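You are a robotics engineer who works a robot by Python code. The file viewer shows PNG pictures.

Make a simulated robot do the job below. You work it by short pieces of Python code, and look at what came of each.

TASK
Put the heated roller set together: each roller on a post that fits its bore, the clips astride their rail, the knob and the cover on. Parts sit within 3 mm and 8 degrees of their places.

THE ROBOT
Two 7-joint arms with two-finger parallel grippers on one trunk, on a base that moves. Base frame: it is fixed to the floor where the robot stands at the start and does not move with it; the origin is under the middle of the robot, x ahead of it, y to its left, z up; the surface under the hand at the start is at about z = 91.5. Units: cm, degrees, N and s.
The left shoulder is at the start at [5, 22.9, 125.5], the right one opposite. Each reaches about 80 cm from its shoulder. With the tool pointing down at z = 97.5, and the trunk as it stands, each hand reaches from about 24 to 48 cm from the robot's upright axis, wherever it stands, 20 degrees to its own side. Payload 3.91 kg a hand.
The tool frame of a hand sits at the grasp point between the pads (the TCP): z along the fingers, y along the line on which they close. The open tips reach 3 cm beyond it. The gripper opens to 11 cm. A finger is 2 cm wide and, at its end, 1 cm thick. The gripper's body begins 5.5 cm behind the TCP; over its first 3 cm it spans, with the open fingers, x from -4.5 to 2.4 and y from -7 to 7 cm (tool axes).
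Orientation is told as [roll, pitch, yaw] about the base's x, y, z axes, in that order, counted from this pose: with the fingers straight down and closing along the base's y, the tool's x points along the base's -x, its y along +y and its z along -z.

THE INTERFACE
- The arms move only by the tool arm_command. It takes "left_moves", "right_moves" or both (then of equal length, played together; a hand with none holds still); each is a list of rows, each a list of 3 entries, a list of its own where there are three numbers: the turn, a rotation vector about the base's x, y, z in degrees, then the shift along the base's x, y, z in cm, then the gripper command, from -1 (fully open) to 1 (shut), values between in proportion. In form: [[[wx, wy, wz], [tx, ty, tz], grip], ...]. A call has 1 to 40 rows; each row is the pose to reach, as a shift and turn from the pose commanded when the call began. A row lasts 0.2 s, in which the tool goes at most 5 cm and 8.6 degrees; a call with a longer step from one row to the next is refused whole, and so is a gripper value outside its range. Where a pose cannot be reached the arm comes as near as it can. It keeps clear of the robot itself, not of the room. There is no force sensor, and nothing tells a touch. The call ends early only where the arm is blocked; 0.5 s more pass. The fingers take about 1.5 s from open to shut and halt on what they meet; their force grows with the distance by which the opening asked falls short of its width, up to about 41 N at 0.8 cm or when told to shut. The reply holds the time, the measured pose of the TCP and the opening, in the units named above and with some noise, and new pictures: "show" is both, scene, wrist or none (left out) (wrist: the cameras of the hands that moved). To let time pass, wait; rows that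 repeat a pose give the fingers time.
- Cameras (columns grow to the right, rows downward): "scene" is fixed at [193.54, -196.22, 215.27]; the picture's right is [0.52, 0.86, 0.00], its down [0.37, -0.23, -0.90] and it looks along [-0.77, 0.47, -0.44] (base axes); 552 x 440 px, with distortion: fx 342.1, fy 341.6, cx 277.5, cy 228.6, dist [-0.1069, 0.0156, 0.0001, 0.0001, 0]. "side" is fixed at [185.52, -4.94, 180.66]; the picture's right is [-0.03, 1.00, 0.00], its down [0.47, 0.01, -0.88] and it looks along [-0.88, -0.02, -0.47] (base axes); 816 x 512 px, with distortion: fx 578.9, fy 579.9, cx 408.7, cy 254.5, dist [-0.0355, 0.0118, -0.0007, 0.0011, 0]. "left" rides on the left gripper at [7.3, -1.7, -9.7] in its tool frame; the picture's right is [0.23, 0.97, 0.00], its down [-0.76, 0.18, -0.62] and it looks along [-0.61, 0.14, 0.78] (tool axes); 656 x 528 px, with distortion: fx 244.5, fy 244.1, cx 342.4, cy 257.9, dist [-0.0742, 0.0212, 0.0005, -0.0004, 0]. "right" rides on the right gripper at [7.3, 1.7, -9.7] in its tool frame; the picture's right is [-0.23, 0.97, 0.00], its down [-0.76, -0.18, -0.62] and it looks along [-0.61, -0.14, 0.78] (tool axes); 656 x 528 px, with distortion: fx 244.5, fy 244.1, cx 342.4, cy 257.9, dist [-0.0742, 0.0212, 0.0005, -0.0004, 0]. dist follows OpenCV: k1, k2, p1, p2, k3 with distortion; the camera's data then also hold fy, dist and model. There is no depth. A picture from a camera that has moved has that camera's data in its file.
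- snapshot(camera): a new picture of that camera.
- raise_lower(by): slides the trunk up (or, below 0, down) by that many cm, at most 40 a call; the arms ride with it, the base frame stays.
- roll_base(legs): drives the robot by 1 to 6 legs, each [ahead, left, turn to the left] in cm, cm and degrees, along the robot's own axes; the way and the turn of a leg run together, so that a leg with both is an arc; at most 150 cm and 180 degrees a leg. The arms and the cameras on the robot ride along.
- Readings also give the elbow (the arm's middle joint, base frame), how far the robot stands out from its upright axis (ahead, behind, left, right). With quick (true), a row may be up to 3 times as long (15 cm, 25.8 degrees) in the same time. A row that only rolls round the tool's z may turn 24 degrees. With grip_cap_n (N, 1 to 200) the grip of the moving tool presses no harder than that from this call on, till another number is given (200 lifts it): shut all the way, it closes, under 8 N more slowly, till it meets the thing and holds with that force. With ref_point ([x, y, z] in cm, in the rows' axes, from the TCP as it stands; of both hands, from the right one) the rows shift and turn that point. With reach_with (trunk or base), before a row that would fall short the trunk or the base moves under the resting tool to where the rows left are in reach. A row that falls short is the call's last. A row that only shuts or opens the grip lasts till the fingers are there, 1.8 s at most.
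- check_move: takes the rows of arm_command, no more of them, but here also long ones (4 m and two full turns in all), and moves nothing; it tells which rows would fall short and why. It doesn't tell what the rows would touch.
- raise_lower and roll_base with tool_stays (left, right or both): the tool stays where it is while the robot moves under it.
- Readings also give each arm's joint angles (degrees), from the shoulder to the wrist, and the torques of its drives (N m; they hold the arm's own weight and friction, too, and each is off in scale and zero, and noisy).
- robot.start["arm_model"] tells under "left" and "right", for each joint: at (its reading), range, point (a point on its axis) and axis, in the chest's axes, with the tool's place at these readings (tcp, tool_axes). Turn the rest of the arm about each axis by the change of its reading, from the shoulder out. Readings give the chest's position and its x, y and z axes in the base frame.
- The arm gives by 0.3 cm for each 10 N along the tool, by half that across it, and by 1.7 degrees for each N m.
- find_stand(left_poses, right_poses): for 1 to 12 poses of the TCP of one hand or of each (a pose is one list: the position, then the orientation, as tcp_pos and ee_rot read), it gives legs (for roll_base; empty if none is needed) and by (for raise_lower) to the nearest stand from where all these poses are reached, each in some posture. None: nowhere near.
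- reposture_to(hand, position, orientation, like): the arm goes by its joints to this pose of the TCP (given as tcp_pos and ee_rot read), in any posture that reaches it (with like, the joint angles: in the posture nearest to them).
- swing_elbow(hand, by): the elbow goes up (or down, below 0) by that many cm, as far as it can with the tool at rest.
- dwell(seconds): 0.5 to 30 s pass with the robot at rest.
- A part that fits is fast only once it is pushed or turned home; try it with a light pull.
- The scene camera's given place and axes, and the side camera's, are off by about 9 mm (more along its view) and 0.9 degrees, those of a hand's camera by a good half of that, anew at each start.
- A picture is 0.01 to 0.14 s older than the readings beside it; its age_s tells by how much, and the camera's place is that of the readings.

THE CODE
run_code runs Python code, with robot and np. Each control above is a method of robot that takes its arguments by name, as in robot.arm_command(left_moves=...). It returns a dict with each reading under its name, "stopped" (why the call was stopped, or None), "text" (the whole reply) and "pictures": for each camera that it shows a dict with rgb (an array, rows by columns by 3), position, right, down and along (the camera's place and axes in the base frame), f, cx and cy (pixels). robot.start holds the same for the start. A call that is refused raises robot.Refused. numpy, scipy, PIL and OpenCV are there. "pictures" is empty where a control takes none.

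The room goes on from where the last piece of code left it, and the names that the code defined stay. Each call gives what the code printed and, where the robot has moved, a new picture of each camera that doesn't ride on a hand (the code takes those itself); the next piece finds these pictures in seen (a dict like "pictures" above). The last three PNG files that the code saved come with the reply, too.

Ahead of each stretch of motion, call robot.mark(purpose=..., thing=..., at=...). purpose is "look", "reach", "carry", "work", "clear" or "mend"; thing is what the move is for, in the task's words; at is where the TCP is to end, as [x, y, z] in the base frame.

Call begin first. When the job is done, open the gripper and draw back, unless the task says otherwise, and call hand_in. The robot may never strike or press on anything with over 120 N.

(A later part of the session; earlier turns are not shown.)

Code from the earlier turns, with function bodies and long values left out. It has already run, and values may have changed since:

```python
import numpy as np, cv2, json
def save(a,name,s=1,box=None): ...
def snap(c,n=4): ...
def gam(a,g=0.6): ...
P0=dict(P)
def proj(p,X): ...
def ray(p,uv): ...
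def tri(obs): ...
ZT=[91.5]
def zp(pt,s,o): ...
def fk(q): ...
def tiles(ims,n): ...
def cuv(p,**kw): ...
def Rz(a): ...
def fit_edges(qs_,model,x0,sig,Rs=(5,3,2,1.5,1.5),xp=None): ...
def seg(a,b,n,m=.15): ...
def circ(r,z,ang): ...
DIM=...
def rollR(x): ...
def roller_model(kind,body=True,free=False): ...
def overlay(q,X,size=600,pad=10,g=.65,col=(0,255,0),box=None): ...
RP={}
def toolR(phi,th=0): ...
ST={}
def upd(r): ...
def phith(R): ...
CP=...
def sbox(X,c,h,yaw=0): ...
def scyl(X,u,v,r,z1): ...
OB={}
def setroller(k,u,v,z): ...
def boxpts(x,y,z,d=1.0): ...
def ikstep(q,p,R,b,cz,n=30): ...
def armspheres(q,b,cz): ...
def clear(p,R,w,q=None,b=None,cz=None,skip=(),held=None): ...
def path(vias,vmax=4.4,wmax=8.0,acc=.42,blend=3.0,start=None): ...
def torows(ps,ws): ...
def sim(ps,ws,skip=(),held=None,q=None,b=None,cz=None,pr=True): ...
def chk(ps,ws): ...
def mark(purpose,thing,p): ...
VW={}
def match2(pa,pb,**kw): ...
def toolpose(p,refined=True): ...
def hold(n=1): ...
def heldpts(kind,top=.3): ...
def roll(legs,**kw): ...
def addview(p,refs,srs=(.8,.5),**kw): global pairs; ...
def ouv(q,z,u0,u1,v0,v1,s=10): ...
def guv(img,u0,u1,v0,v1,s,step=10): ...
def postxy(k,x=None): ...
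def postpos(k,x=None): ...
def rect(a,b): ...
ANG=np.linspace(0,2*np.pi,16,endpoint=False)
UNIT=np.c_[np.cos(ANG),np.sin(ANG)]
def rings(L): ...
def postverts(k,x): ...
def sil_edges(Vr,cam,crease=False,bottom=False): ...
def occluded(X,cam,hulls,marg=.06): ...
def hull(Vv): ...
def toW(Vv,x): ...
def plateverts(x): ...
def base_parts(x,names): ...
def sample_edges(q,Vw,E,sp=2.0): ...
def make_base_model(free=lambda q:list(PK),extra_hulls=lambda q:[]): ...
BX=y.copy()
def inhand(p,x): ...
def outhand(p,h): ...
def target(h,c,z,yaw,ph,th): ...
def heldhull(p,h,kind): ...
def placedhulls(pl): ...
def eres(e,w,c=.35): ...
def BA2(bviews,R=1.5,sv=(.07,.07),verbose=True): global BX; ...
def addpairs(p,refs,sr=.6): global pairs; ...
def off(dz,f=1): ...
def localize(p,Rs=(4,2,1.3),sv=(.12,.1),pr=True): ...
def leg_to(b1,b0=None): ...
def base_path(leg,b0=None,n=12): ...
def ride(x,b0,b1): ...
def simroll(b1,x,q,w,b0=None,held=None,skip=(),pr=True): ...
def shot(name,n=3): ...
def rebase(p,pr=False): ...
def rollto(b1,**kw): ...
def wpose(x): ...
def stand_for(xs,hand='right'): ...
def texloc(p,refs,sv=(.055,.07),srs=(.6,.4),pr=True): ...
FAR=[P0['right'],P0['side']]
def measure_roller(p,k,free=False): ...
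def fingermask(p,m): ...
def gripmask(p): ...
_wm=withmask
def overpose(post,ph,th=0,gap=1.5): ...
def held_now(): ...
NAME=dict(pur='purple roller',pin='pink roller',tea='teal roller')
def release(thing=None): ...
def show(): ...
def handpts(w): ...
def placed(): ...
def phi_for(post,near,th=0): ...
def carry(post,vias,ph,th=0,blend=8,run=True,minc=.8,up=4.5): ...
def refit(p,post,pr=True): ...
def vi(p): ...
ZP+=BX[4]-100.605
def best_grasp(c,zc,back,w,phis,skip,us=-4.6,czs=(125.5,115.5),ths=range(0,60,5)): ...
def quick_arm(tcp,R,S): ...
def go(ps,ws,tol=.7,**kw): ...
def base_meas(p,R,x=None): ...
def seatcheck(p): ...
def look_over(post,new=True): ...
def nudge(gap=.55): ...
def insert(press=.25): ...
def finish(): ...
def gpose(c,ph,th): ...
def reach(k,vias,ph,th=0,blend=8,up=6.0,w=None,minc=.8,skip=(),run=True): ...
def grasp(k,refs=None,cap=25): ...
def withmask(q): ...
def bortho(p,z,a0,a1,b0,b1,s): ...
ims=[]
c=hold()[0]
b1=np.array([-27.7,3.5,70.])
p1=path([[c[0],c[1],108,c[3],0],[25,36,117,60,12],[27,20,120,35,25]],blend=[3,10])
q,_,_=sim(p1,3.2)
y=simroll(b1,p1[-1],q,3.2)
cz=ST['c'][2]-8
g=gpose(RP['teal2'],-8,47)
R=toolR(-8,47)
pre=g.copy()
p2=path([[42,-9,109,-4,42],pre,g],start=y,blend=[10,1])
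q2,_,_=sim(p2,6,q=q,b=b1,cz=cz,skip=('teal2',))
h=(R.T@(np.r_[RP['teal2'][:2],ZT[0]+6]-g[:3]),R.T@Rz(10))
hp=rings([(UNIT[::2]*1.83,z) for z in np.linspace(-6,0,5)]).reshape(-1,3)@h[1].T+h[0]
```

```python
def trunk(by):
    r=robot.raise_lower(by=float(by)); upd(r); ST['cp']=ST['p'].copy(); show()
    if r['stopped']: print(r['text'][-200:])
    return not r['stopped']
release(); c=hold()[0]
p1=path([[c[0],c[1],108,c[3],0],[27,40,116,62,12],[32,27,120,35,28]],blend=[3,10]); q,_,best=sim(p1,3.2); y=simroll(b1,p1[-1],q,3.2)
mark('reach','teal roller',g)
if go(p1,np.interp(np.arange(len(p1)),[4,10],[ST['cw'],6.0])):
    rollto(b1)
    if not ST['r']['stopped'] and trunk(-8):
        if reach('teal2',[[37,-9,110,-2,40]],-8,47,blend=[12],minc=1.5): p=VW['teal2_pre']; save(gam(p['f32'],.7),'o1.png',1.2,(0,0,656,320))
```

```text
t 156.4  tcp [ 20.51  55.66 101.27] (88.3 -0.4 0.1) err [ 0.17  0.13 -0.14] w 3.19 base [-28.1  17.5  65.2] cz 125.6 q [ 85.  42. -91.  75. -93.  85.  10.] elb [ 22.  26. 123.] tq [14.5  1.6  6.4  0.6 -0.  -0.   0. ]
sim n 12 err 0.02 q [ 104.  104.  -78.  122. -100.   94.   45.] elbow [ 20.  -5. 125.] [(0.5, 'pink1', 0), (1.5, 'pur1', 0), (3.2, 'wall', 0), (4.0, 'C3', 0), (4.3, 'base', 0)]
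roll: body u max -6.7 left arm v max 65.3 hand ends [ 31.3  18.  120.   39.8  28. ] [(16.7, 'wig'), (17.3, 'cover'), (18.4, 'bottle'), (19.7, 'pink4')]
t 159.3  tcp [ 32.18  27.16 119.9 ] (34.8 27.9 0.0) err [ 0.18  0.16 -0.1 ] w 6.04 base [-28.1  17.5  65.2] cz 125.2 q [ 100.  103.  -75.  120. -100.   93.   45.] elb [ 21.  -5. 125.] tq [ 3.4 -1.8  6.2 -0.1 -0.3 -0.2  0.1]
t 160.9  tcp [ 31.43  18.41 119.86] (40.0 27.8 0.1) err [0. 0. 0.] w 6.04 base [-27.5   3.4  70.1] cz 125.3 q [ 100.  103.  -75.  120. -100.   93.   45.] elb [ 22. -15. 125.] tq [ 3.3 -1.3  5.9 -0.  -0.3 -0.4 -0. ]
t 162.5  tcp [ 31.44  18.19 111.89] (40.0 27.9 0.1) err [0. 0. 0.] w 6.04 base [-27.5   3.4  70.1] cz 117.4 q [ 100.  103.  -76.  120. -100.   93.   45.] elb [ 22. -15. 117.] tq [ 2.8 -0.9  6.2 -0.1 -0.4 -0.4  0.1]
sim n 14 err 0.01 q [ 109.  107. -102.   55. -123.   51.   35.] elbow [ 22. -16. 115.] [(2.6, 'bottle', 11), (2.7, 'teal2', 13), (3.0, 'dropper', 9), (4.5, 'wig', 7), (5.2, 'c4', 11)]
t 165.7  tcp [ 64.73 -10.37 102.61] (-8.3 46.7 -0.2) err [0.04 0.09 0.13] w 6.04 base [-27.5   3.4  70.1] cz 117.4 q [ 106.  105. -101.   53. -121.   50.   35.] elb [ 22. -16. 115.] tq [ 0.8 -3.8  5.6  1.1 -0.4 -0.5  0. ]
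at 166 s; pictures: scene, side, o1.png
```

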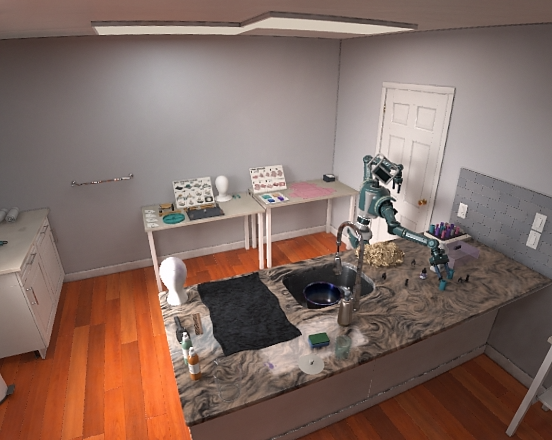

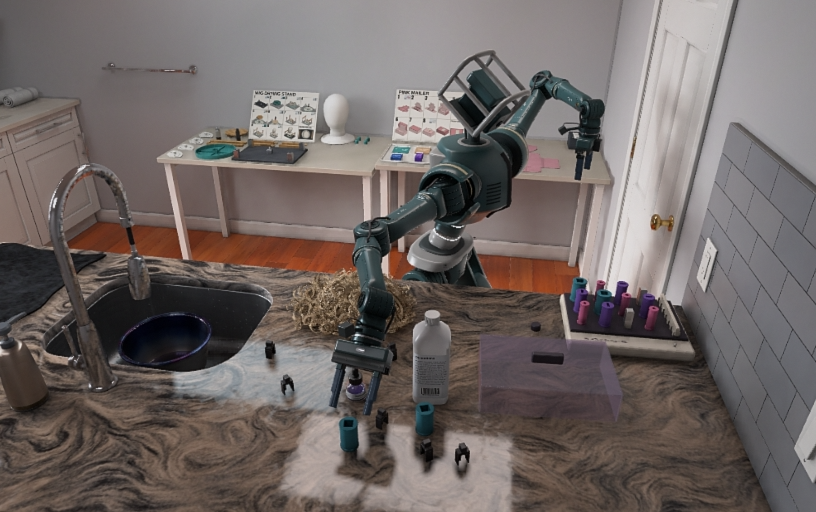

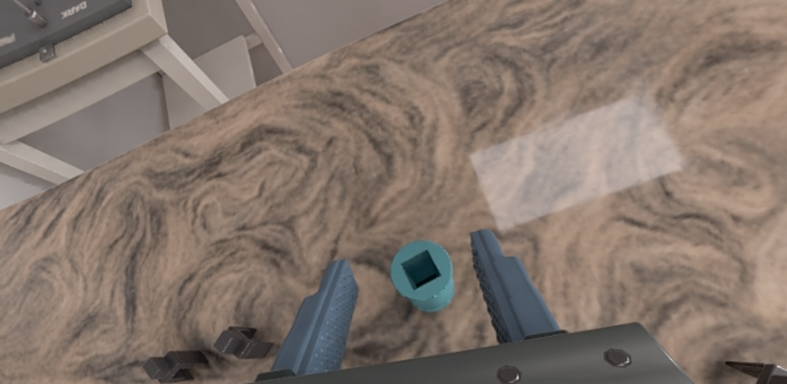

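```python
if grasp('teal2',refs=[P0['side']]):
    c=hold()[0]
    carry('C3',[[c[0]-2.5,c[1],108,c[3],47],[40,-8,113,0,47],[26,25,114,52,47]],73.5,47,blend=[4,10,15])
```

```text
tex [-0.03 -0.02 -0.03] sd [0.02 0.02 0.01] 185 0.43
teal2 [ 67.261 -10.866  97.479   8.876] [1.83  1.77  1.86  1.86  6.225] (114, 0.2)
sim n 4 err 0.01 q [ 108.   99. -120.   41. -107.   37.   33.] elbow [ 24. -13. 115.] [(2.7, 'c4', 3), (3.1, 'table', 3), (3.6, 'dropper', 2), (3.9, 'bottle', 3), (6.3, 'teal3', 3)]
t 167.8  tcp [ 66.85 -10.82  97.4 ] (-8.2 46.8 -0.3) err [ 0.01 -0.01 -0.04] w 3.7 base [-27.5   3.4  70.1] cz 116.9 q [ 106.   98. -119.   39. -104.   37.   32.] elb [ 24. -13. 115.] tq [ 1.5 -4.8  4.5 -0.5 -0.1 -0.6  0. ]
tex [-0.12 -0.08  0.03] sd [0.01 0.01 0.01] 858 0.08
teal2 [ 67.224 -10.945  97.504   9.359] [1.83  1.77  1.86  1.86  6.282] (101, 0.21)
in hand [0.348 0.031 0.275]
sim n 25 err 0.01 q [  93.   60.  -87.  102. -119.   59.   46.] elbow [ 26.   8. 118.] [(1.3, 'C3', 24), (1.7, 'table', 0), (2.3, 'pur3', 24), (2.7, 'pink1', 24), (2.7, 'pink2', 23)]
phi 73.8 at seat [(0.4, 'teal4'), (0.42, 'pink2'), (0.87, 'pur3')]
t 173.1  tcp [ 20.36  49.5  107.75] (73.3 46.8 0.1) err [-0.01  0.06 -0.05] w 3.7 base [-27.5   3.4  70.1] cz 117.3 q [  91.   60.  -85.  101. -120.   60.   45.] elb [ 25.   8. 118.] tq [12.3  1.2  7.3  1.1 -0.4 -0.6  0. ]
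loc [-0.025 -0.164  0.02  -0.036 -0.015  0.01 ] sd [0.044 0.042 0.044] 151 0.23
slip [ 0.    0.    0.    0.61 -0.47  1.47] (106, 0.25)
tilt [-0.21 -0.33] gap 1.23 shift [-0.095  0.191] turn 0.07
at 173 s; pictures: scene, side, o0.png, o1.png
```

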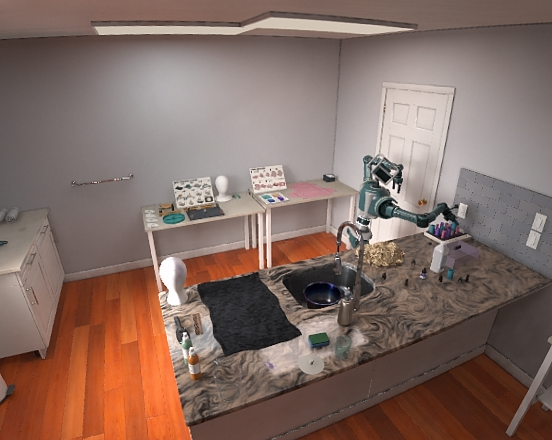

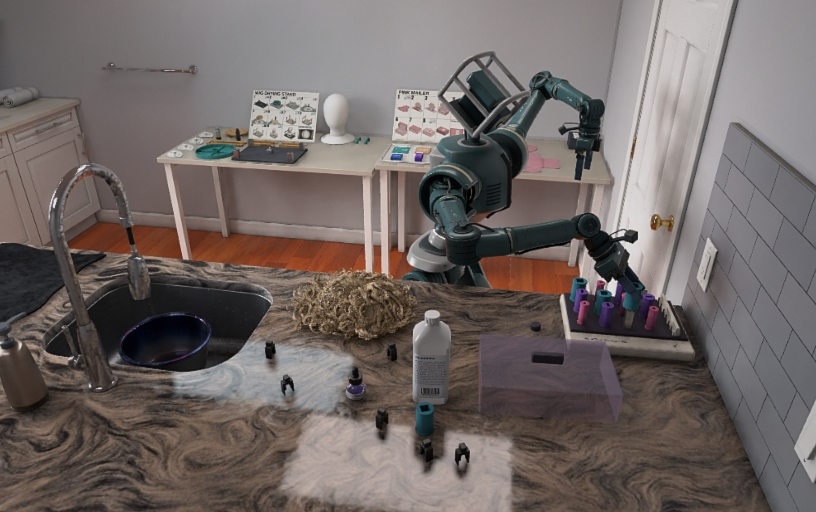

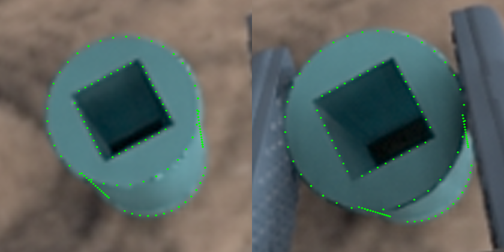

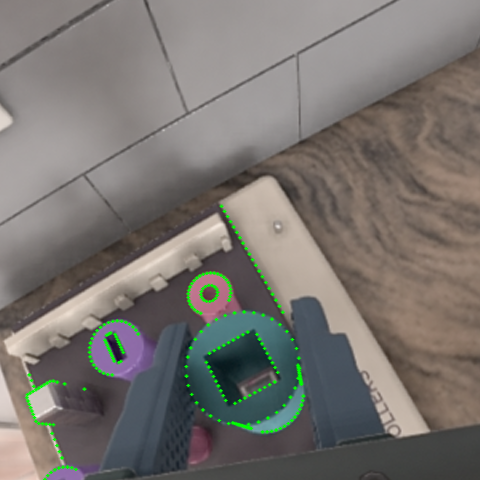

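```python
p=VW['teal2_over']; q=cuv(p); x0=ST['x']; pv=toW(postverts('C3',BX),BX)
def poly(o,n=14): return np.vstack([seg(o[i],o[(i+1)%len(o)],n,0)[0] for i in range(len(o))])
bo=poly(np.c_[rect(.93,.93),np.full(4,-6)]@rollR(x0).T+x0[:3]); c=proj(q,bo).mean(0)
a=overlay(q,bo,500,box=(c[0],c[1],26),g=.4); b=overlay(q,np.vstack([poly(pv[1]),poly(pv[2])]),500,box=(c[0],c[1],26),g=.4,col=(255,0,0)); save(np.hstack([a,b]),'o1.png')
```

```text
at 173 s; pictures: o1.png
```

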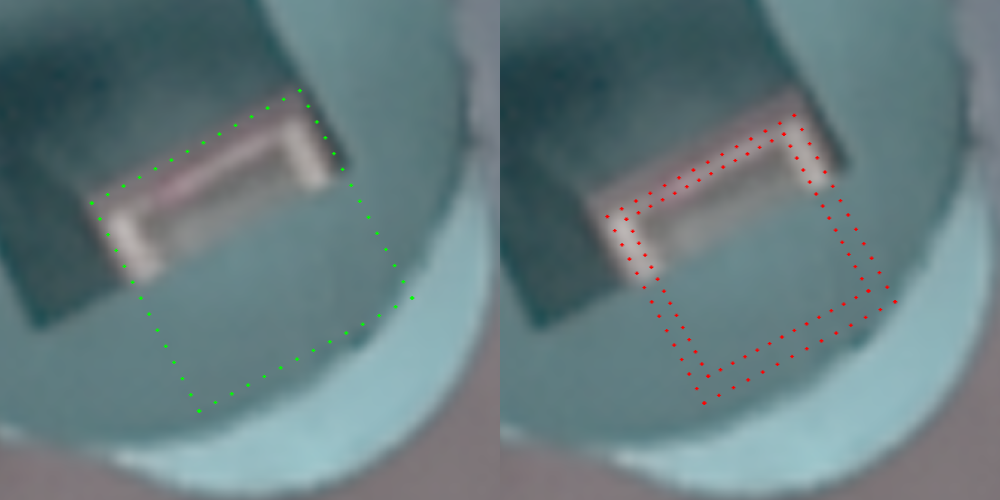

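```python
insert()
cands=[]
for n,v in VW.items():
    q=cuv(v); X=np.array([[49.9,3.4,z] for z in(92,100,108,113)]); uv=proj(q,X); dep=(X-q['position'])@q['along']
    ok=(dep>3)&(uv[:,0]>0)&(uv[:,0]<656)&(uv[:,1]>0)&(uv[:,1]<330-uv[:,0]*.1)&(np.linalg.norm(X-q['position'],axis=1)<2*dep)
    if ok.sum()>=2: cands.append((n,int(ok.sum())))
print(cands)
s_=P0['side']; us_=cuv(s_); uc_=cuv(P0['scene'])
def bottle_wire(c,yaw):
    return np.vstack([poly(np.c_[rect(2.6,3.9),np.full(4,z)],8) for z in(91.5,104,106,108)]+[circ(1.7,z,ANG)[0] for z in(110.5,113.2)])@Rz(yaw).T+[c[0],c[1],0]
Xb=bottle_wire((49.9,3.4),3)
save(np.hstack([overlay(us_,Xb,560,4),overlay(uc_,Xb,560,3)]),'o1.png')
```

```text
t 175.4  tcp [ 20.21  49.64 101.52] (73.8 46.8 0.1) err [-0.13  0.18  0.12] w 3.7 base [-27.5   3.4  70.1] cz 117.4 q [  85.   60.  -88.  101. -127.   53.   50.] elb [ 25.   7. 116.] tq [10.9  0.6  6.4  0.6 -0.2 -0.4 -0.1]
loc [ 0.01  -0.08   0.063 -0.019 -0.051  0.02 ] sd [0.037 0.031 0.027] 160 0.37
slip [-0.01  0.01  0.02 -0.41 -0.61  0.25] (109, 0.25) | top-post [-0.03  0.03] z 101.7 (seat 101.72) tilt [-0.6 -0. ]
SEATED
[]
at 175 s; pictures: scene, side, o2.png, o1.png
```

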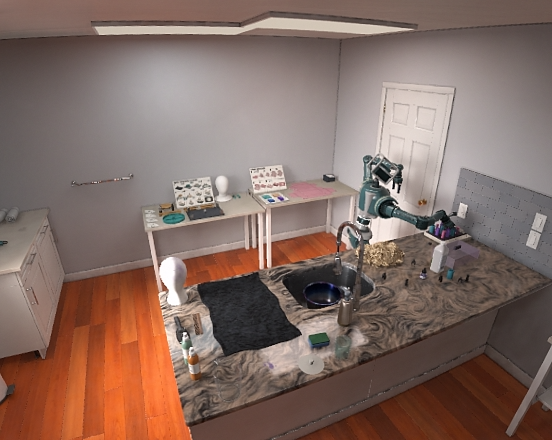

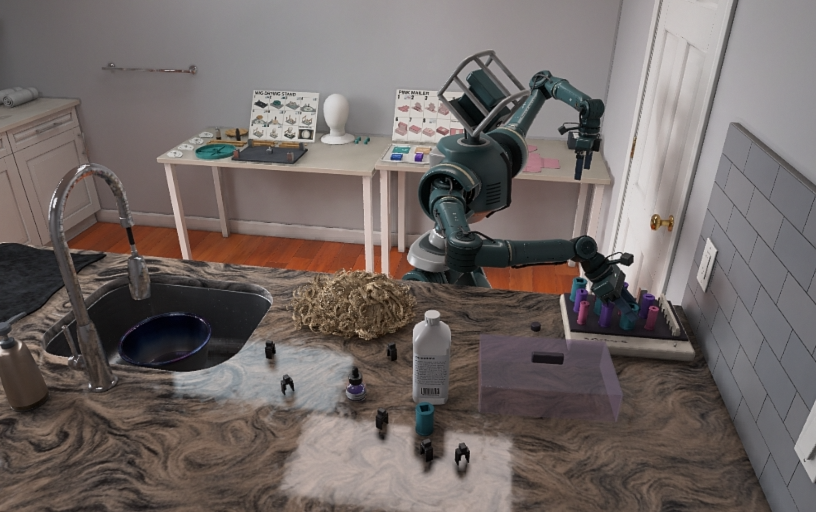

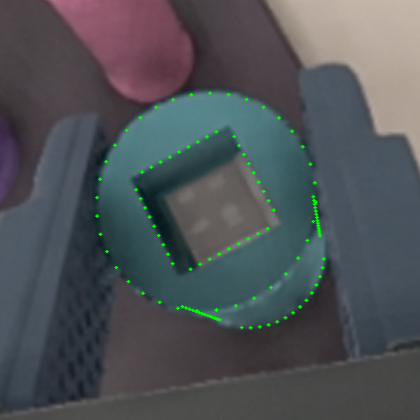

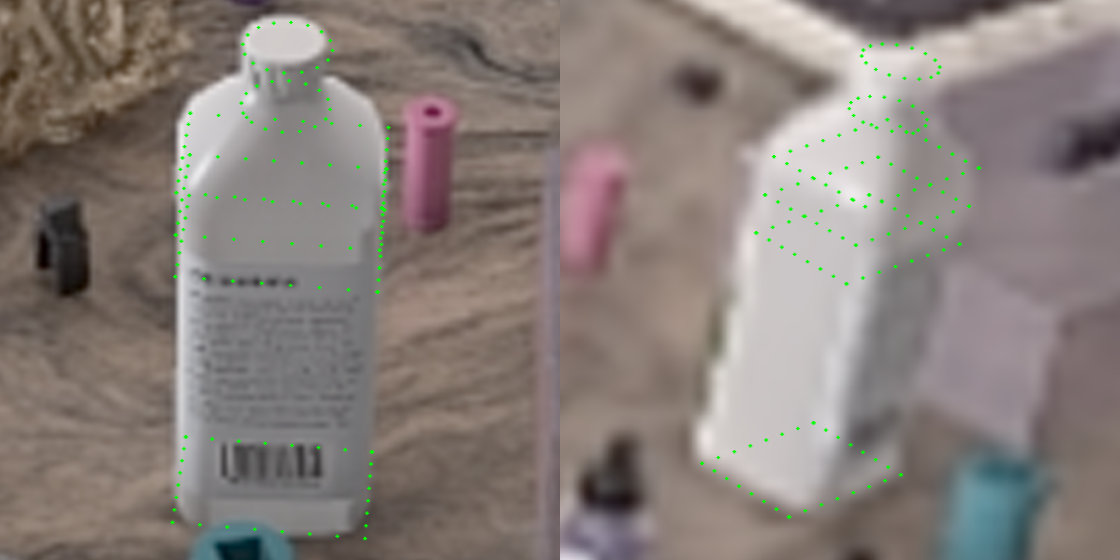

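```python
placed()
g=VW['base1']; t,R=toolpose(g); q=cuv(g); pos=R.T@(q['position']-t)
pts=np.array([(1060,647),(1195,790),(165,785)])/2.4+[90,0]
for uv_ in list(pts)+[(587,331),(122,388),(580,345),(135,395)]:
    d=R.T@ray(q,uv_)[0]; print(np.round(uv_),'z=-5.5',(pos+d*(-5.5-pos[2])/d[2]).round(2),'x=2.4',(pos+d*(2.4-pos[0])/d[0]).round(2))
def pv_(p,z,u0,u1,v0,v1,s): return guv(gam(ouv(cuv(p),z,u0,u1,v0,v1,s),.7),u0,u1,v0,v1,s,1)
save(np.hstack([pv_(VW['teal2_over'],ZT[0],26,40,64,71,40),pv_(VW['pink1_over'],ZT[0],12,26,64,71,40),pv_(VW['pur1_over'],ZT[0],2,16,64,71,40)]),'o1.png')
save(np.hstack([gam(VW['teal2_over']['f32'],.8)[:300,:400],gam(VW['teal2_home']['f32'],.8)[:300,:400]]),'o2.png',1.5)
s_=snap('side',2); save(gam(P0['side']['f32'],.6),'o3.png',5,(500,95,590,195))
```

```text
[532. 270.] z=-5.5 [ 2.18  5.55 -5.5 ] x=2.4 [ 2.4   5.38 -5.7 ]
[588. 329.] z=-5.5 [-1.19  8.22 -5.5 ] x=2.4 [ 2.4   5.44 -7.43]
[159. 327.] z=-5.5 [ 2.22 -5.53 -5.5 ] x=2.4 [ 2.4  -5.26 -5.67]
[587 331] z=-5.5 [-1.3   8.23 -5.5 ] x=2.4 [ 2.4   5.4  -7.47]
[122 388] z=-5.5 [ -1.51 -10.71  -5.5 ] x=2.4 [ 2.4  -5.12 -7.53]
[580 345] z=-5.5 [-2.22  8.35 -5.5 ] x=2.4 [ 2.4   5.1  -7.72]
[135 395] z=-5.5 [ -2.3  -10.71  -5.5 ] x=2.4 [ 2.4  -4.55 -7.73]
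at 175 s; pictures: o1.png, o2.png, o3.png
```

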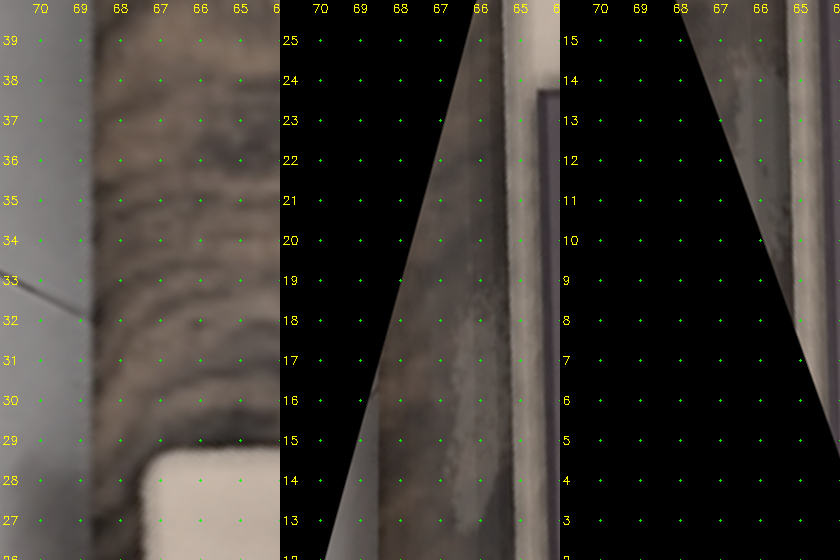

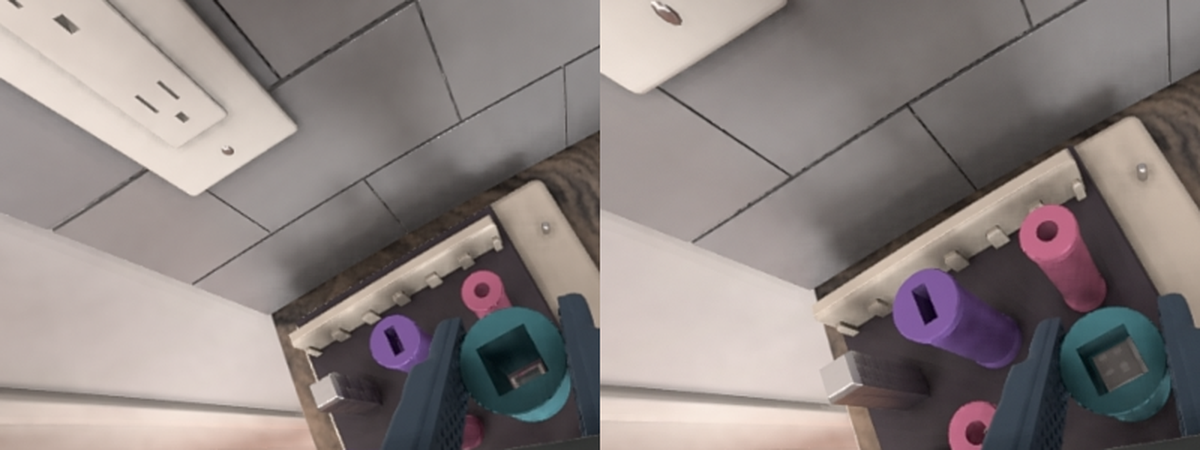

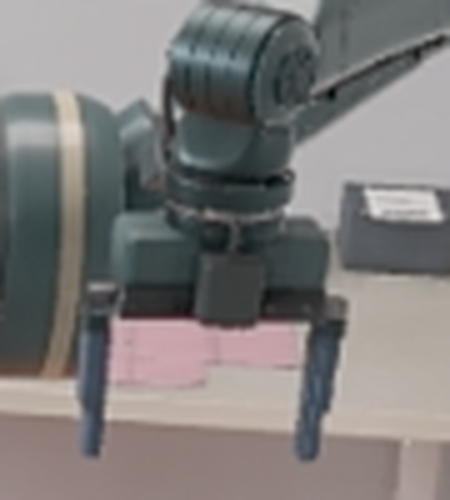

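```python
print(tri([(cuv(VW['teal2_over']),zp((197,196),1.5,(0,0))),(cuv(VW['teal2_home']),zp((40,94),1.5,(0,0)))]),tri([(cuv(VW['teal2_over']),zp((228,150),1.5,(0,0))),(cuv(VW['teal2_home']),zp((68,12),1.5,(0,0)))]))
OB['wall']=lambda X:np.minimum(68.55-X[:,1],sbox(X,[10.3,68.55,110.5],[4,.75,6.3]))
def setbottle(u,v,yaw):
    OB['bottle']=lambda X:np.minimum.reduce([sbox(X,[u,v,100],[2.85,3.95,7.8],yaw),sbox(X,[u,v,100],[2.3,2.9,9.8],yaw),scyl(X,u,v,1.85,113.25)])
setbottle(49.8,3.3,3)
ST['wo']=ST['w']+.8; release(); c=hold()[0]
ps=path([[c[0]-.7,c[1]-2.4,107.5,c[3],47],[38,27,117,88,10],[49.8,9,117.5,93,0],[49.8,3.3,115,93,0]],blend=[3,12,4]); ws=np.interp(np.arange(len(ps)),[4,11],[ST['cw'],9.5])
q,e,best=sim(ps,ws); t=chk(ps,ws); print(t)
if 'every row' in t and best['bottle'][0]>1.5:
    mark('reach','bottle in the way',[49.8,3.3,108.3])
    if go(ps,ws): p=shot('bottle_pre'); texloc(p,[P0['side'],VW['teal4_pre'],VW['pink1_pre']]); rebase(p); q=cuv(p); save(overlay(q,bottle_wire((49.8,3.3),3),640,box=(342,200,130),g=1),'o1.png')
```

```text
(array([  8.29009001,  67.7911456 , 104.64748682]), [array([-0.1,  0.2]), array([ 0.2, -0.3])]) (array([ 11.74545473,  67.959889  , 105.64087013]), [array([ 0.1, -0.1]), array([-0.2,  0.2])])
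t 176.2  tcp [ 20.38  49.59 101.56] (73.8 46.8 0.1) err [0.03 0.13 0.01] w 4.5 base [-27.5   3.4  70.1] cz 117.4 q [  85.   60.  -88.  101. -127.   53.   50.] elb [ 25.   8. 116.] tq [12.4  1.9  7.2  1.  -0.4 -0.4  0. ]
sim n 16 err 1.52 q [ 169.   85. -138.   51. -107.  114.  -64.] elbow [ 25.  -8. 121.] [(0.4, 'teal2', 0), (0.8, 'pink2', 0), (2.0, 'pur3', 0), (2.0, 'teal4', 0), (2.6, 'pink1', 0)]
right hand would fall short: row 16 (row 16: joint 1, 6 at its end (1 is at the shoulder); short by 0.4 cm and 0.0 degrees; another posture of the arm reaches the last pose; with reach_with the robot looks for a place from which the rows are in reach)
at 176 s; pictures: scene, side
```

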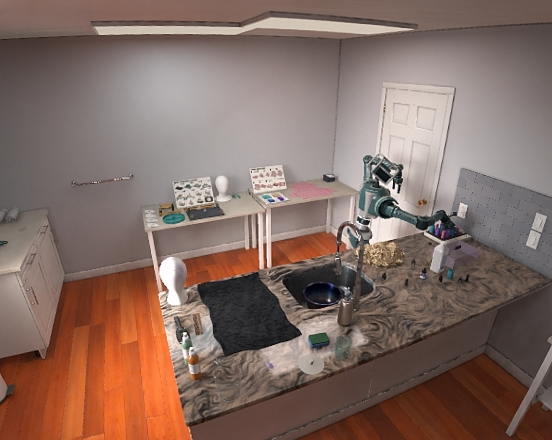

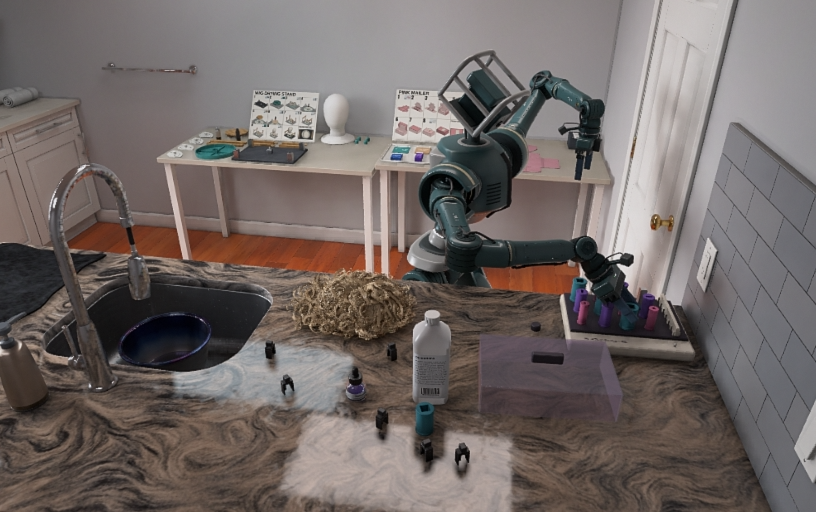

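```python
mark('clear','teal roller',ST['cp']+[0,0,10]); trunk(10)
ps=path([[38,27,117,88,10],[49.8,9,116.5,93,0],[49.8,3.3,114.5,93,0]],blend=[12,4]); ws=np.interp(np.arange(len(ps)),[0,7],[ST['cw'],9.5])
q,e,best=sim(ps,ws); t=chk(ps,ws); print(t)
if 'every row' in t and best['bottle'][0]>1.5:
    mark('reach','bottle in the way',[49.8,3.3,108.3])
    if go(ps,ws): p=shot('bottle_pre'); texloc(p,[P0['side'],VW['teal4_pre'],VW['pink1_pre']]); rebase(p); q=cuv(p); save(overlay(q,bottle_wire((49.8,3.3),3),560,box=(342,200,130),g=1.3),'o1.png')
```

```text
t 178.0  tcp [ 20.3   49.52 111.45] (73.8 46.8 0.1) err [0. 0. 0.] w 4.5 base [-27.5   3.4  70.1] cz 127.5 q [  84.   60.  -88.  101. -127.   53.   50.] elb [ 25.   8. 126.] tq [12.7  1.2  7.9  1.1 -0.3 -0.3 -0.1]
sim n 15 err 0.02 q [100.  96. -85.  61. -98. 102. -59.] elbow [ 24. -12. 127.] [(2.8, 'bottle', 13), (7.2, 'teal2', 0), (7.7, 'pink2', 0), (8.0, 'pur3', 1), (8.4, 'pink1', 0)]
every row is in reach
t 182.0  tcp [ 49.76   3.37 114.31] (93.0 0.0 0.2) err [-0.04  0.07 -0.19] w 9.53 base [-27.5   3.4  70.1] cz 127.0 q [ 91.  96. -77.  60. -97. 102. -59.] elb [ 24. -11. 128.] tq [ 3.1  0.4  5.6  1.2  0.1 -0.   0.1]
tex [-0.07 -0.05  0.09] sd [0.02 0.02 0.01] 270 0.4
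at 182 s; pictures: scene, side, o1.png
```

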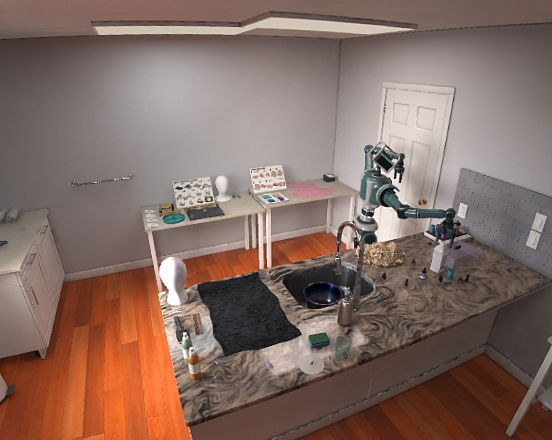

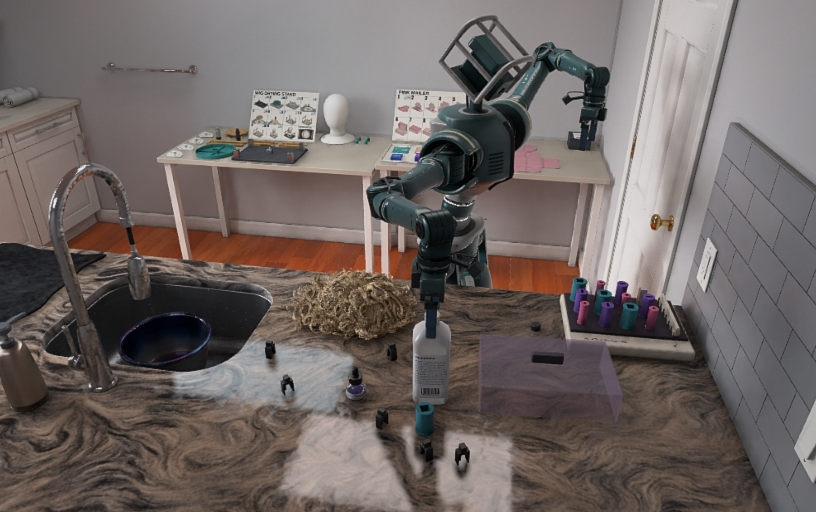

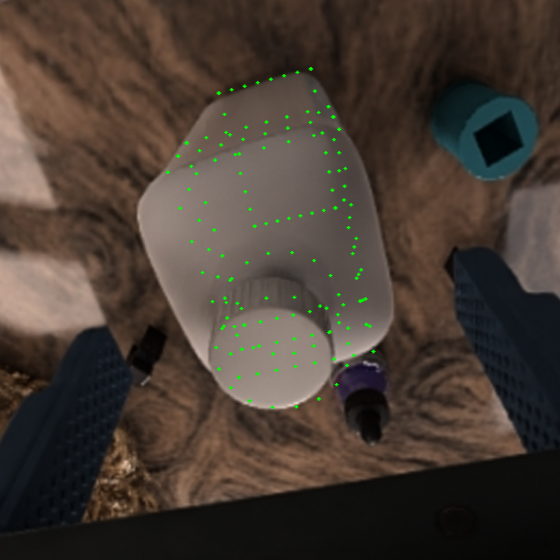

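```python
B=(44,56,-3,10)
save(np.hstack([guv(gam(ouv(q,z,*B,30),1.1),*B,30,1) for z in(105,107.5,113.2)]),'o1.png')
Xb=np.vstack([poly(np.c_[rect(3.4,3.85),np.full(4,z)],8) for z in(91.5,106.5)])@Rz(3).T+[49.7,3.3,0]
save(np.hstack([overlay(us_,Xb,420,8),overlay(uc_,Xb,420,6),overlay(cuv(P0['right']),Xb[:32],420,6)]),'o2.png')
```

```text
at 182 s; pictures: o1.png, o2.png
```

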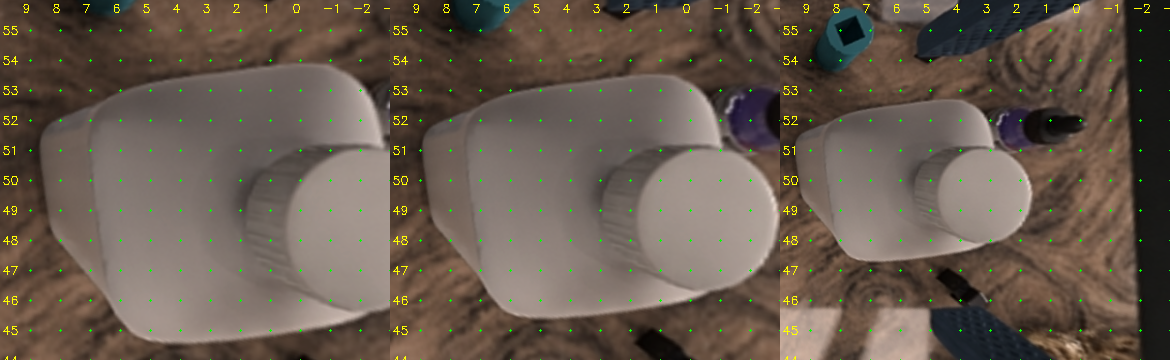

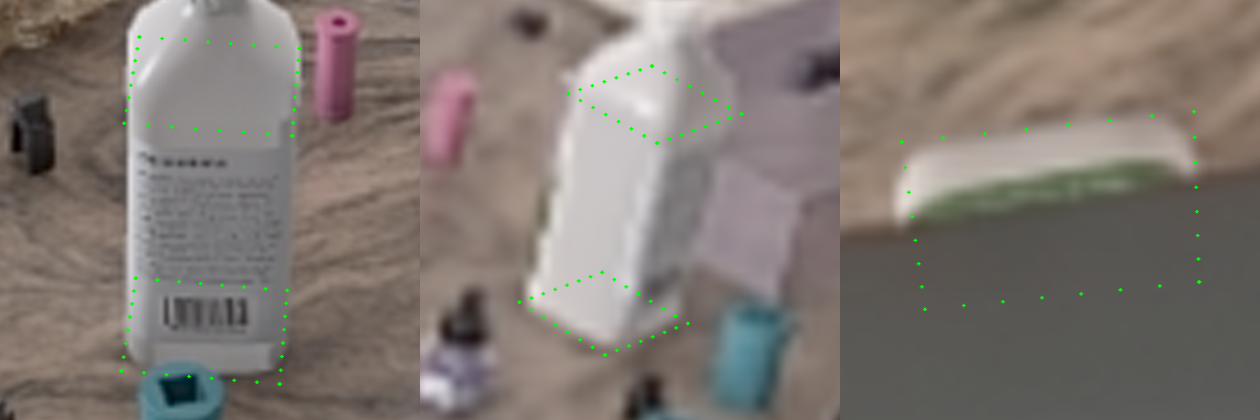

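```python
BOT=np.array([49.48,3.25,108.3,95.,0])
def setbottle(u,v,yaw):
    OB['bottle']=lambda X:np.minimum.reduce([sbox(X,[u,v,100],[3.7,4.0,8.3],yaw),sbox(X,[u,v,100],[2.6,2.9,10],yaw),scyl(X,u,v,1.85,113.25)])
setbottle(49.48,3.25,5)
ps=path([BOT],vmax=2.2); ws=np.full(len(ps),10.3); sim(ps,ws)
go(np.vstack([ps,ps[-1]]),np.r_[ws,0],grip_cap_n=40)
p=shot('bottle_grip',2); texloc(p,[VW['bottle_pre']]); rebase(p); BOT=hold()[0]; print(BOT)
s_=snap('side',2); save(np.hstack([cv2.resize(gam(p['f32'],.8)[:330,120:560],(560,420)),cv2.resize(gam(s_['f32'],.7)[280:420,385:480],(285,420),interpolation=cv2.INTER_CUBIC)]),'o1.png')
```

```text
sim n 5 err 0.01 q [ 87.  98. -87.  64. -89.  90. -59.] elbow [ 24. -13. 127.] [(0.5, 'bottle', 4), (8.4, 'teal3', 4), (10.8, 'cover', 4), (12.6, 'c4', 4), (13.6, 'c1', 4)]
t 184.6  tcp [ 49.54   3.2  108.35] (94.7 0.0 0.3) err [ 0.06 -0.05  0.05] w 7.59 base [-27.5   3.4  70.1] cz 127.0 q [ 85.  98. -85.  63. -90.  90. -60.] elb [ 24. -13. 127.] tq [ 3.9  2.5  6.  -0.   0.1 -0.1 -0. ]
tex [0.01 0.05 0.08] sd [0.01 0.02 0.01] 417 0.17
[ 49.53029648   3.33462027 108.51397449  95.           0.        ]
at 185 s; pictures: scene, side, o1.png
```

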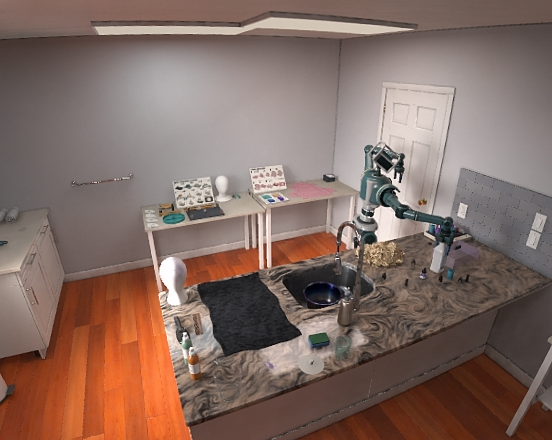

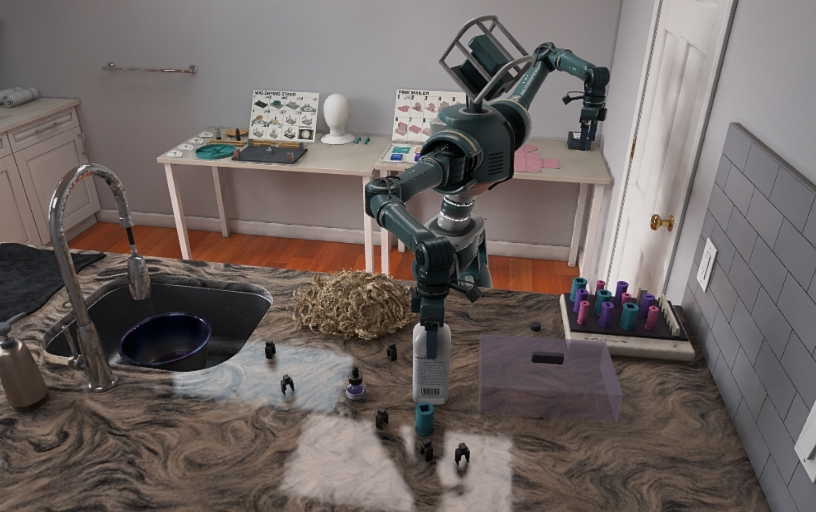

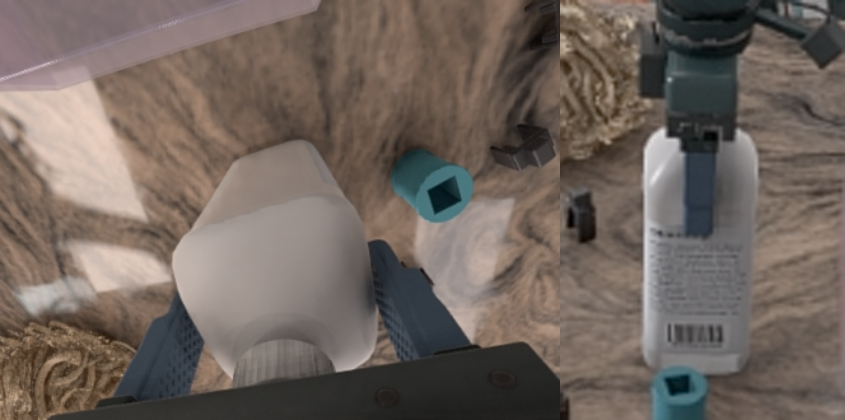

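```python
PARK=np.array([43.6,-23.5,BOT[2],85.,0]); del OB['bottle']
HB=boxpts((-3.9,3.9),(-3.9,3.9),(0,BOT[2]-ZT[0]),1.5)
mark('carry','bottle in the way',PARK)
go(path([BOT+[0,0,3,0,0]],vmax=1.6),0)
p2=shot('bottle_lift',2); a=VW['bottle_grip']['f32'].mean(2); b=p2['f32'].mean(2)
m_=np.zeros(a.shape,np.uint8); m_[180:280,270:400]=1
def sh(a,b,box): 
    f=lambda x:(cv2.GaussianBlur(x,(0,0),1)-cv2.GaussianBlur(x,(0,0),4)).astype(np.float32); x0,y0,x1,y1=box
    c=cv2.matchTemplate(f(b)[y0-15:y1+15,x0-15:x1+15],f(a)[y0:y1,x0:x1],cv2.TM_CCOEFF_NORMED); i=np.unravel_index(c.argmax(),c.shape); return i[1]-15,i[0]-15,round(float(c.max()),2)
s1=sh(a,b,(295,255,385,285)); print(s1)
if abs(s1[0])<3 and abs(s1[1])<3 and abs(ST['w']-7.59)<.15:
    ps=path([BOT+[-1,-.5,6,0,0],[43.4,-6,BOT[2]+6,91,0],PARK+[0,0,6,0,0],PARK+[0,0,.5,0,0]],vmax=3.5,acc=.33,blend=[2.5,5,4]); ps=np.vstack([ps,PARK+[0,0,.1,0,0],PARK+[0,0,-.1,0,0]])
    q,e,best=sim(ps,7.6,held=HB,skip=('table',)); t=chk(ps,0); print(t)
    if 'every row' in t and min(v[0] for v in best.values())>1:
        go(ps,0); p3=shot('bottle_down',2); texloc(p3,[VW['pink3_pre'],VW['pink2_pre']]); print(toolpose(p3)[0].round(2),sh(a,p3['f32'].mean(2),(295,255,385,285)))
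```

```text
t 185.7  tcp [ 49.61   3.48 111.29] (94.7 0.0 0.2) err [ 0.08  0.14 -0.22] w 7.59 base [-27.5   3.4  70.1] cz 127.0 q [ 86.  97. -80.  62. -93.  96. -60.] elb [ 24. -12. 127.] tq [ 4.7  2.   7.4  1.2  0.  -0.1  0. ]
(np.int64(0), np.int64(0), 0.98)
sim n 15 err 0.01 q [ 94. 129. -88.  65. -95.  94. -78.] elbow [ 14. -25. 126.] [(1.9, 'c1', 5), (3.0, 'dropper', 7), (5.5, 'c3', 14), (5.5, 'teal3', 0), (5.6, 'wig', 7)]
every row is in reach
t 189.0  tcp [ 43.6  -23.57 108.39] (84.7 -0.1 0.5) err [ 0.   -0.07 -0.02] w 7.59 base [-27.5   3.4  70.1] cz 127.0 q [ 93. 128. -89.  65. -93.  92. -78.] elb [ 14. -25. 127.] tq [-5.2 -0.2  5.6  1.3  0.1 -0.3  0. ]
tex [-0.05 -0.04 -0.06] sd [0.03 0.03 0.04] 53 0.39
[ 43.64 -23.58 108.41] (np.int64(0), np.int64(0), 0.89)
at 189 s; pictures: scene, side
```

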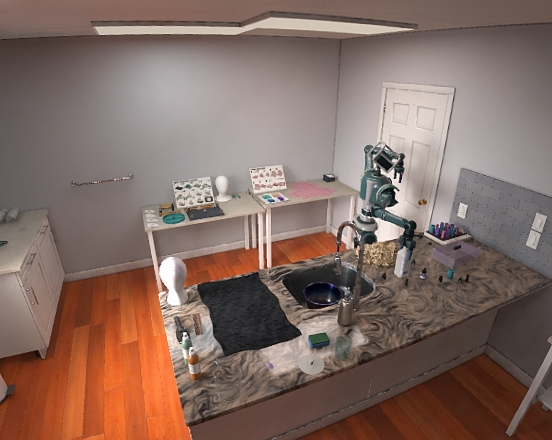

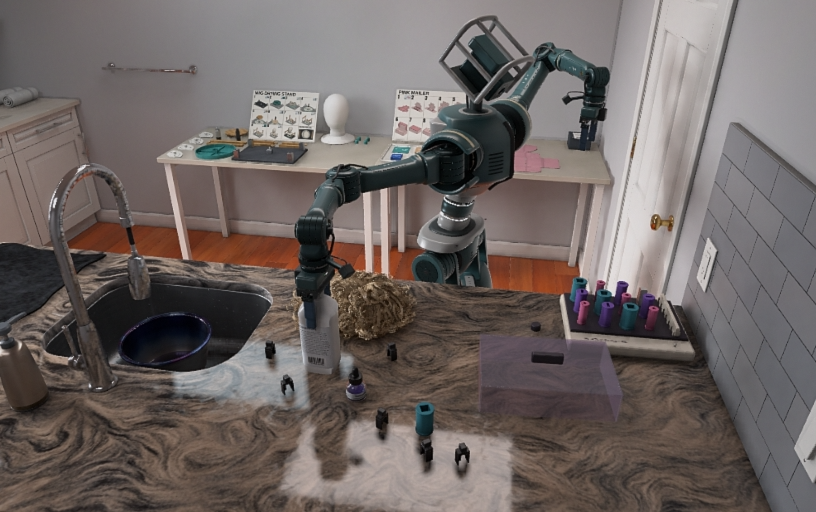

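```python
PARKED=np.r_[toolpose(p3)[0],85.,0]; setbottle(PARKED[0],PARKED[1],-5)
ST['wo']=9.8; ST['k']='bottle'; release('bottle in the way'); c=hold()[0]
def reach(k,vias,ph,th=0,blend=8,up=6.0,w=None,minc=.8,skip=(),run=True,i0=None):
    x=RP[k]; w=2*DIM[k[:3]]['r']+2.4 if w is None else w
    R=toolR(ph,th); end=gpose(x,ph,th); end[:3]+=(np.array([0,0,1.])-R[:,2])/2*up
    ps=path(list(vias)+[end],blend=blend); rise=ps[:,2]-(ZP+6)
    if i0 is None: i0=int(np.argmax(rise>4)) if (rise>4).any() else 0
    ws=np.interp(np.arange(len(ps)),[i0,min(len(ps)-1,i0+6)],[ST['cw'],w])
    q,e,best=sim(ps,ws,skip=skip); t=chk(ps,ws)
    if 'every row' not in t or min(v[0] for kk,v in best.items() if v[1]>1 and kk!=ST['k'])<minc or not run: print('not run:',t); return False
    mark('reach',NAME[k[:3]],gpose(x,ph,th))
    if not go(ps,ws): return False
    shot(k+'_pre'); return True
if reach('teal3',[[c[0],c[1]+1,114.5,85,0],[45,-10,115.5,75,3],[54,2,110,25,17]],3,22,blend=[3,6,8],i0=6) and grasp('teal3',refs=[P0['side'],VW['bottle_pre'],VW['teal2_pre']]):
    c=hold()[0]
    if carry('A4',[[c[0]-1.5,c[1],109.5,c[3],22],[28,32,113,45,22]],70,22,blend=[5,20]): finish()
```

```text
t 189.7  tcp [ 43.68 -23.41 108.35] (84.7 -0.2 0.3) err [ 0.08  0.09 -0.21] w 9.8 base [-27.5   3.4  70.1] cz 127.0 q [ 93. 128. -89.  65. -93.  92. -78.] elb [ 14. -25. 126.] tq [-5.   0.2  6.   0.5  0.1  0.  -0. ]
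sim n 15 err 0.0 q [  86.   92. -100.   52.  -92.   59.   30.] elbow [ 25. -10. 127.] [(1.1, 'bottle', 0), (3.2, 'teal3', 14), (5.9, 'c4', 14), (7.5, 'c5', 14), (8.7, 'cover', 12)]
t 193.3  tcp [ 58.92   3.45 103.33] (2.9 22.1 0.4) err [ 0.    0.01 -0.07] w 6.02 base [-27.5   3.4  70.1] cz 127.1 q [ 81.  91. -96.  50. -91.  59.  30.] elb [ 25.  -9. 127.] tq [ 5.   3.7  5.3  0.1 -0.2 -0.3  0. ]
tex [-0.02 -0.03  0.03] sd [0.02 0.01 0.01] 535 0.21
teal3 [60.435  3.512 97.466 23.294] [1.83 1.77 1.86 1.86 6.  ] (72, 0.1)
sim n 5 err 0.02 q [  73.   85. -104.   41.  -76.   49.   24.] elbow [ 26.  -6. 125.] [(2.9, 'table', 4), (4.0, 'c4', 4), (4.1, 'c5', 4), (6.2, 'cover', 4), (6.3, 'c6', 4)]
t 195.5  tcp [60.01  3.44 97.4 ] (2.9 22.0 0.1) err [-0.04 -0.05 -0.22] w 3.72 base [-27.5   3.4  70.1] cz 127.1 q [  71.   83. -102.   39.  -76.   49.   23.] elb [ 26.  -5. 125.] tq [ 5.7  6.7  3.8 -2.1 -0.1 -0.3  0.1]
tex [-0.01 -0.02  0.09] sd [0.01 0.01 0.  ] 753 0.18
teal3 [60.454  3.503 97.52  23.374] [1.83  1.77  1.86  1.86  6.197] (113, 0.29)
in hand [0.419 0.034 0.175]
sim n 22 err 0.01 q [  86.   33.  -87.   81. -110.   76.   49.] elbow [ 19.  21. 125.] [(1.4, 'A4', 21), (1.8, 'table', 0), (2.3, 'pur1', 21), (2.3, 'pur4', 21), (3.8, 'pink2', 17)]
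phi 71.0 at seat [(0.52, 'pur1'), (2.15, 'pur4'), (2.66, 'rail')]
t 200.4  tcp [  9.11  54.63 108.  ] (70.8 21.5 0.2) err [ 0.11 -0.11  0.12] w 3.71 base [-27.5   3.4  70.1] cz 127.3 q [  87.   33.  -89.   80. -109.   75.   49.] elb [ 19.  20. 126.] tq [16.4  1.5  7.4  0.5 -0.3 -0.2 -0. ]
loc [-0.077 -0.158 -0.027 -0.078  0.029 -0.014] sd [0.036 0.037 0.026] 365 0.29
slip [ 0.   -0.    0.   -0.06  0.77  0.48] (102, 0.21)
tilt [-0.58 -0.17] gap 1.3 shift [-0.046  0.319] turn 0.26
t 201.0  tcp [  9.12  54.92 107.  ] (71.3 21.6 0.0) err [ 0.14  0.11 -0.13] w 3.71 base [-27.5   3.4  70.1] cz 127.3 q [  86.   32.  -89.   79. -109.   74.   48.] elb [ 19.  21. 126.] tq [16.   0.8  6.8  0.9 -0.4 -0.3  0.1]
loc [-0.004 -0.135  0.036 -0.071  0.003 -0.028] sd [0.034 0.036 0.025] 358 0.27
slip [ 0.   -0.    0.   -0.17  0.81  0.54] (103, 0.23)
tilt [-0.59 -0.11] gap 0.42 shift [-0.078  0.014] turn -0.1
t 203.1  tcp [  8.99  54.86 101.71] (71.3 21.6 0.1) err [-0.01  0.09  0.24] w 3.71 base [-27.5   3.4  70.1] cz 127.5 q [  81.   31.  -91.   77. -113.   68.   50.] elb [ 18.  21. 123.] tq [15.6  0.4  6.9  0.9 -0.5 -1.   0. ]
loc [-0.025 -0.078 -0.071 -0.069 -0.007  0.051] sd [0.026 0.027 0.016] 281 0.25
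slip [-0.    0.01  0.05  0.27 -0.03 -2.04] (100, 0.44) | top-post [-0.03 -0.01] z 101.75 (seat 101.72) tilt [-0.7 -2.2]
SEATED
at 203 s; pictures: scene, side, o0.png, o1.png, o2.png
```

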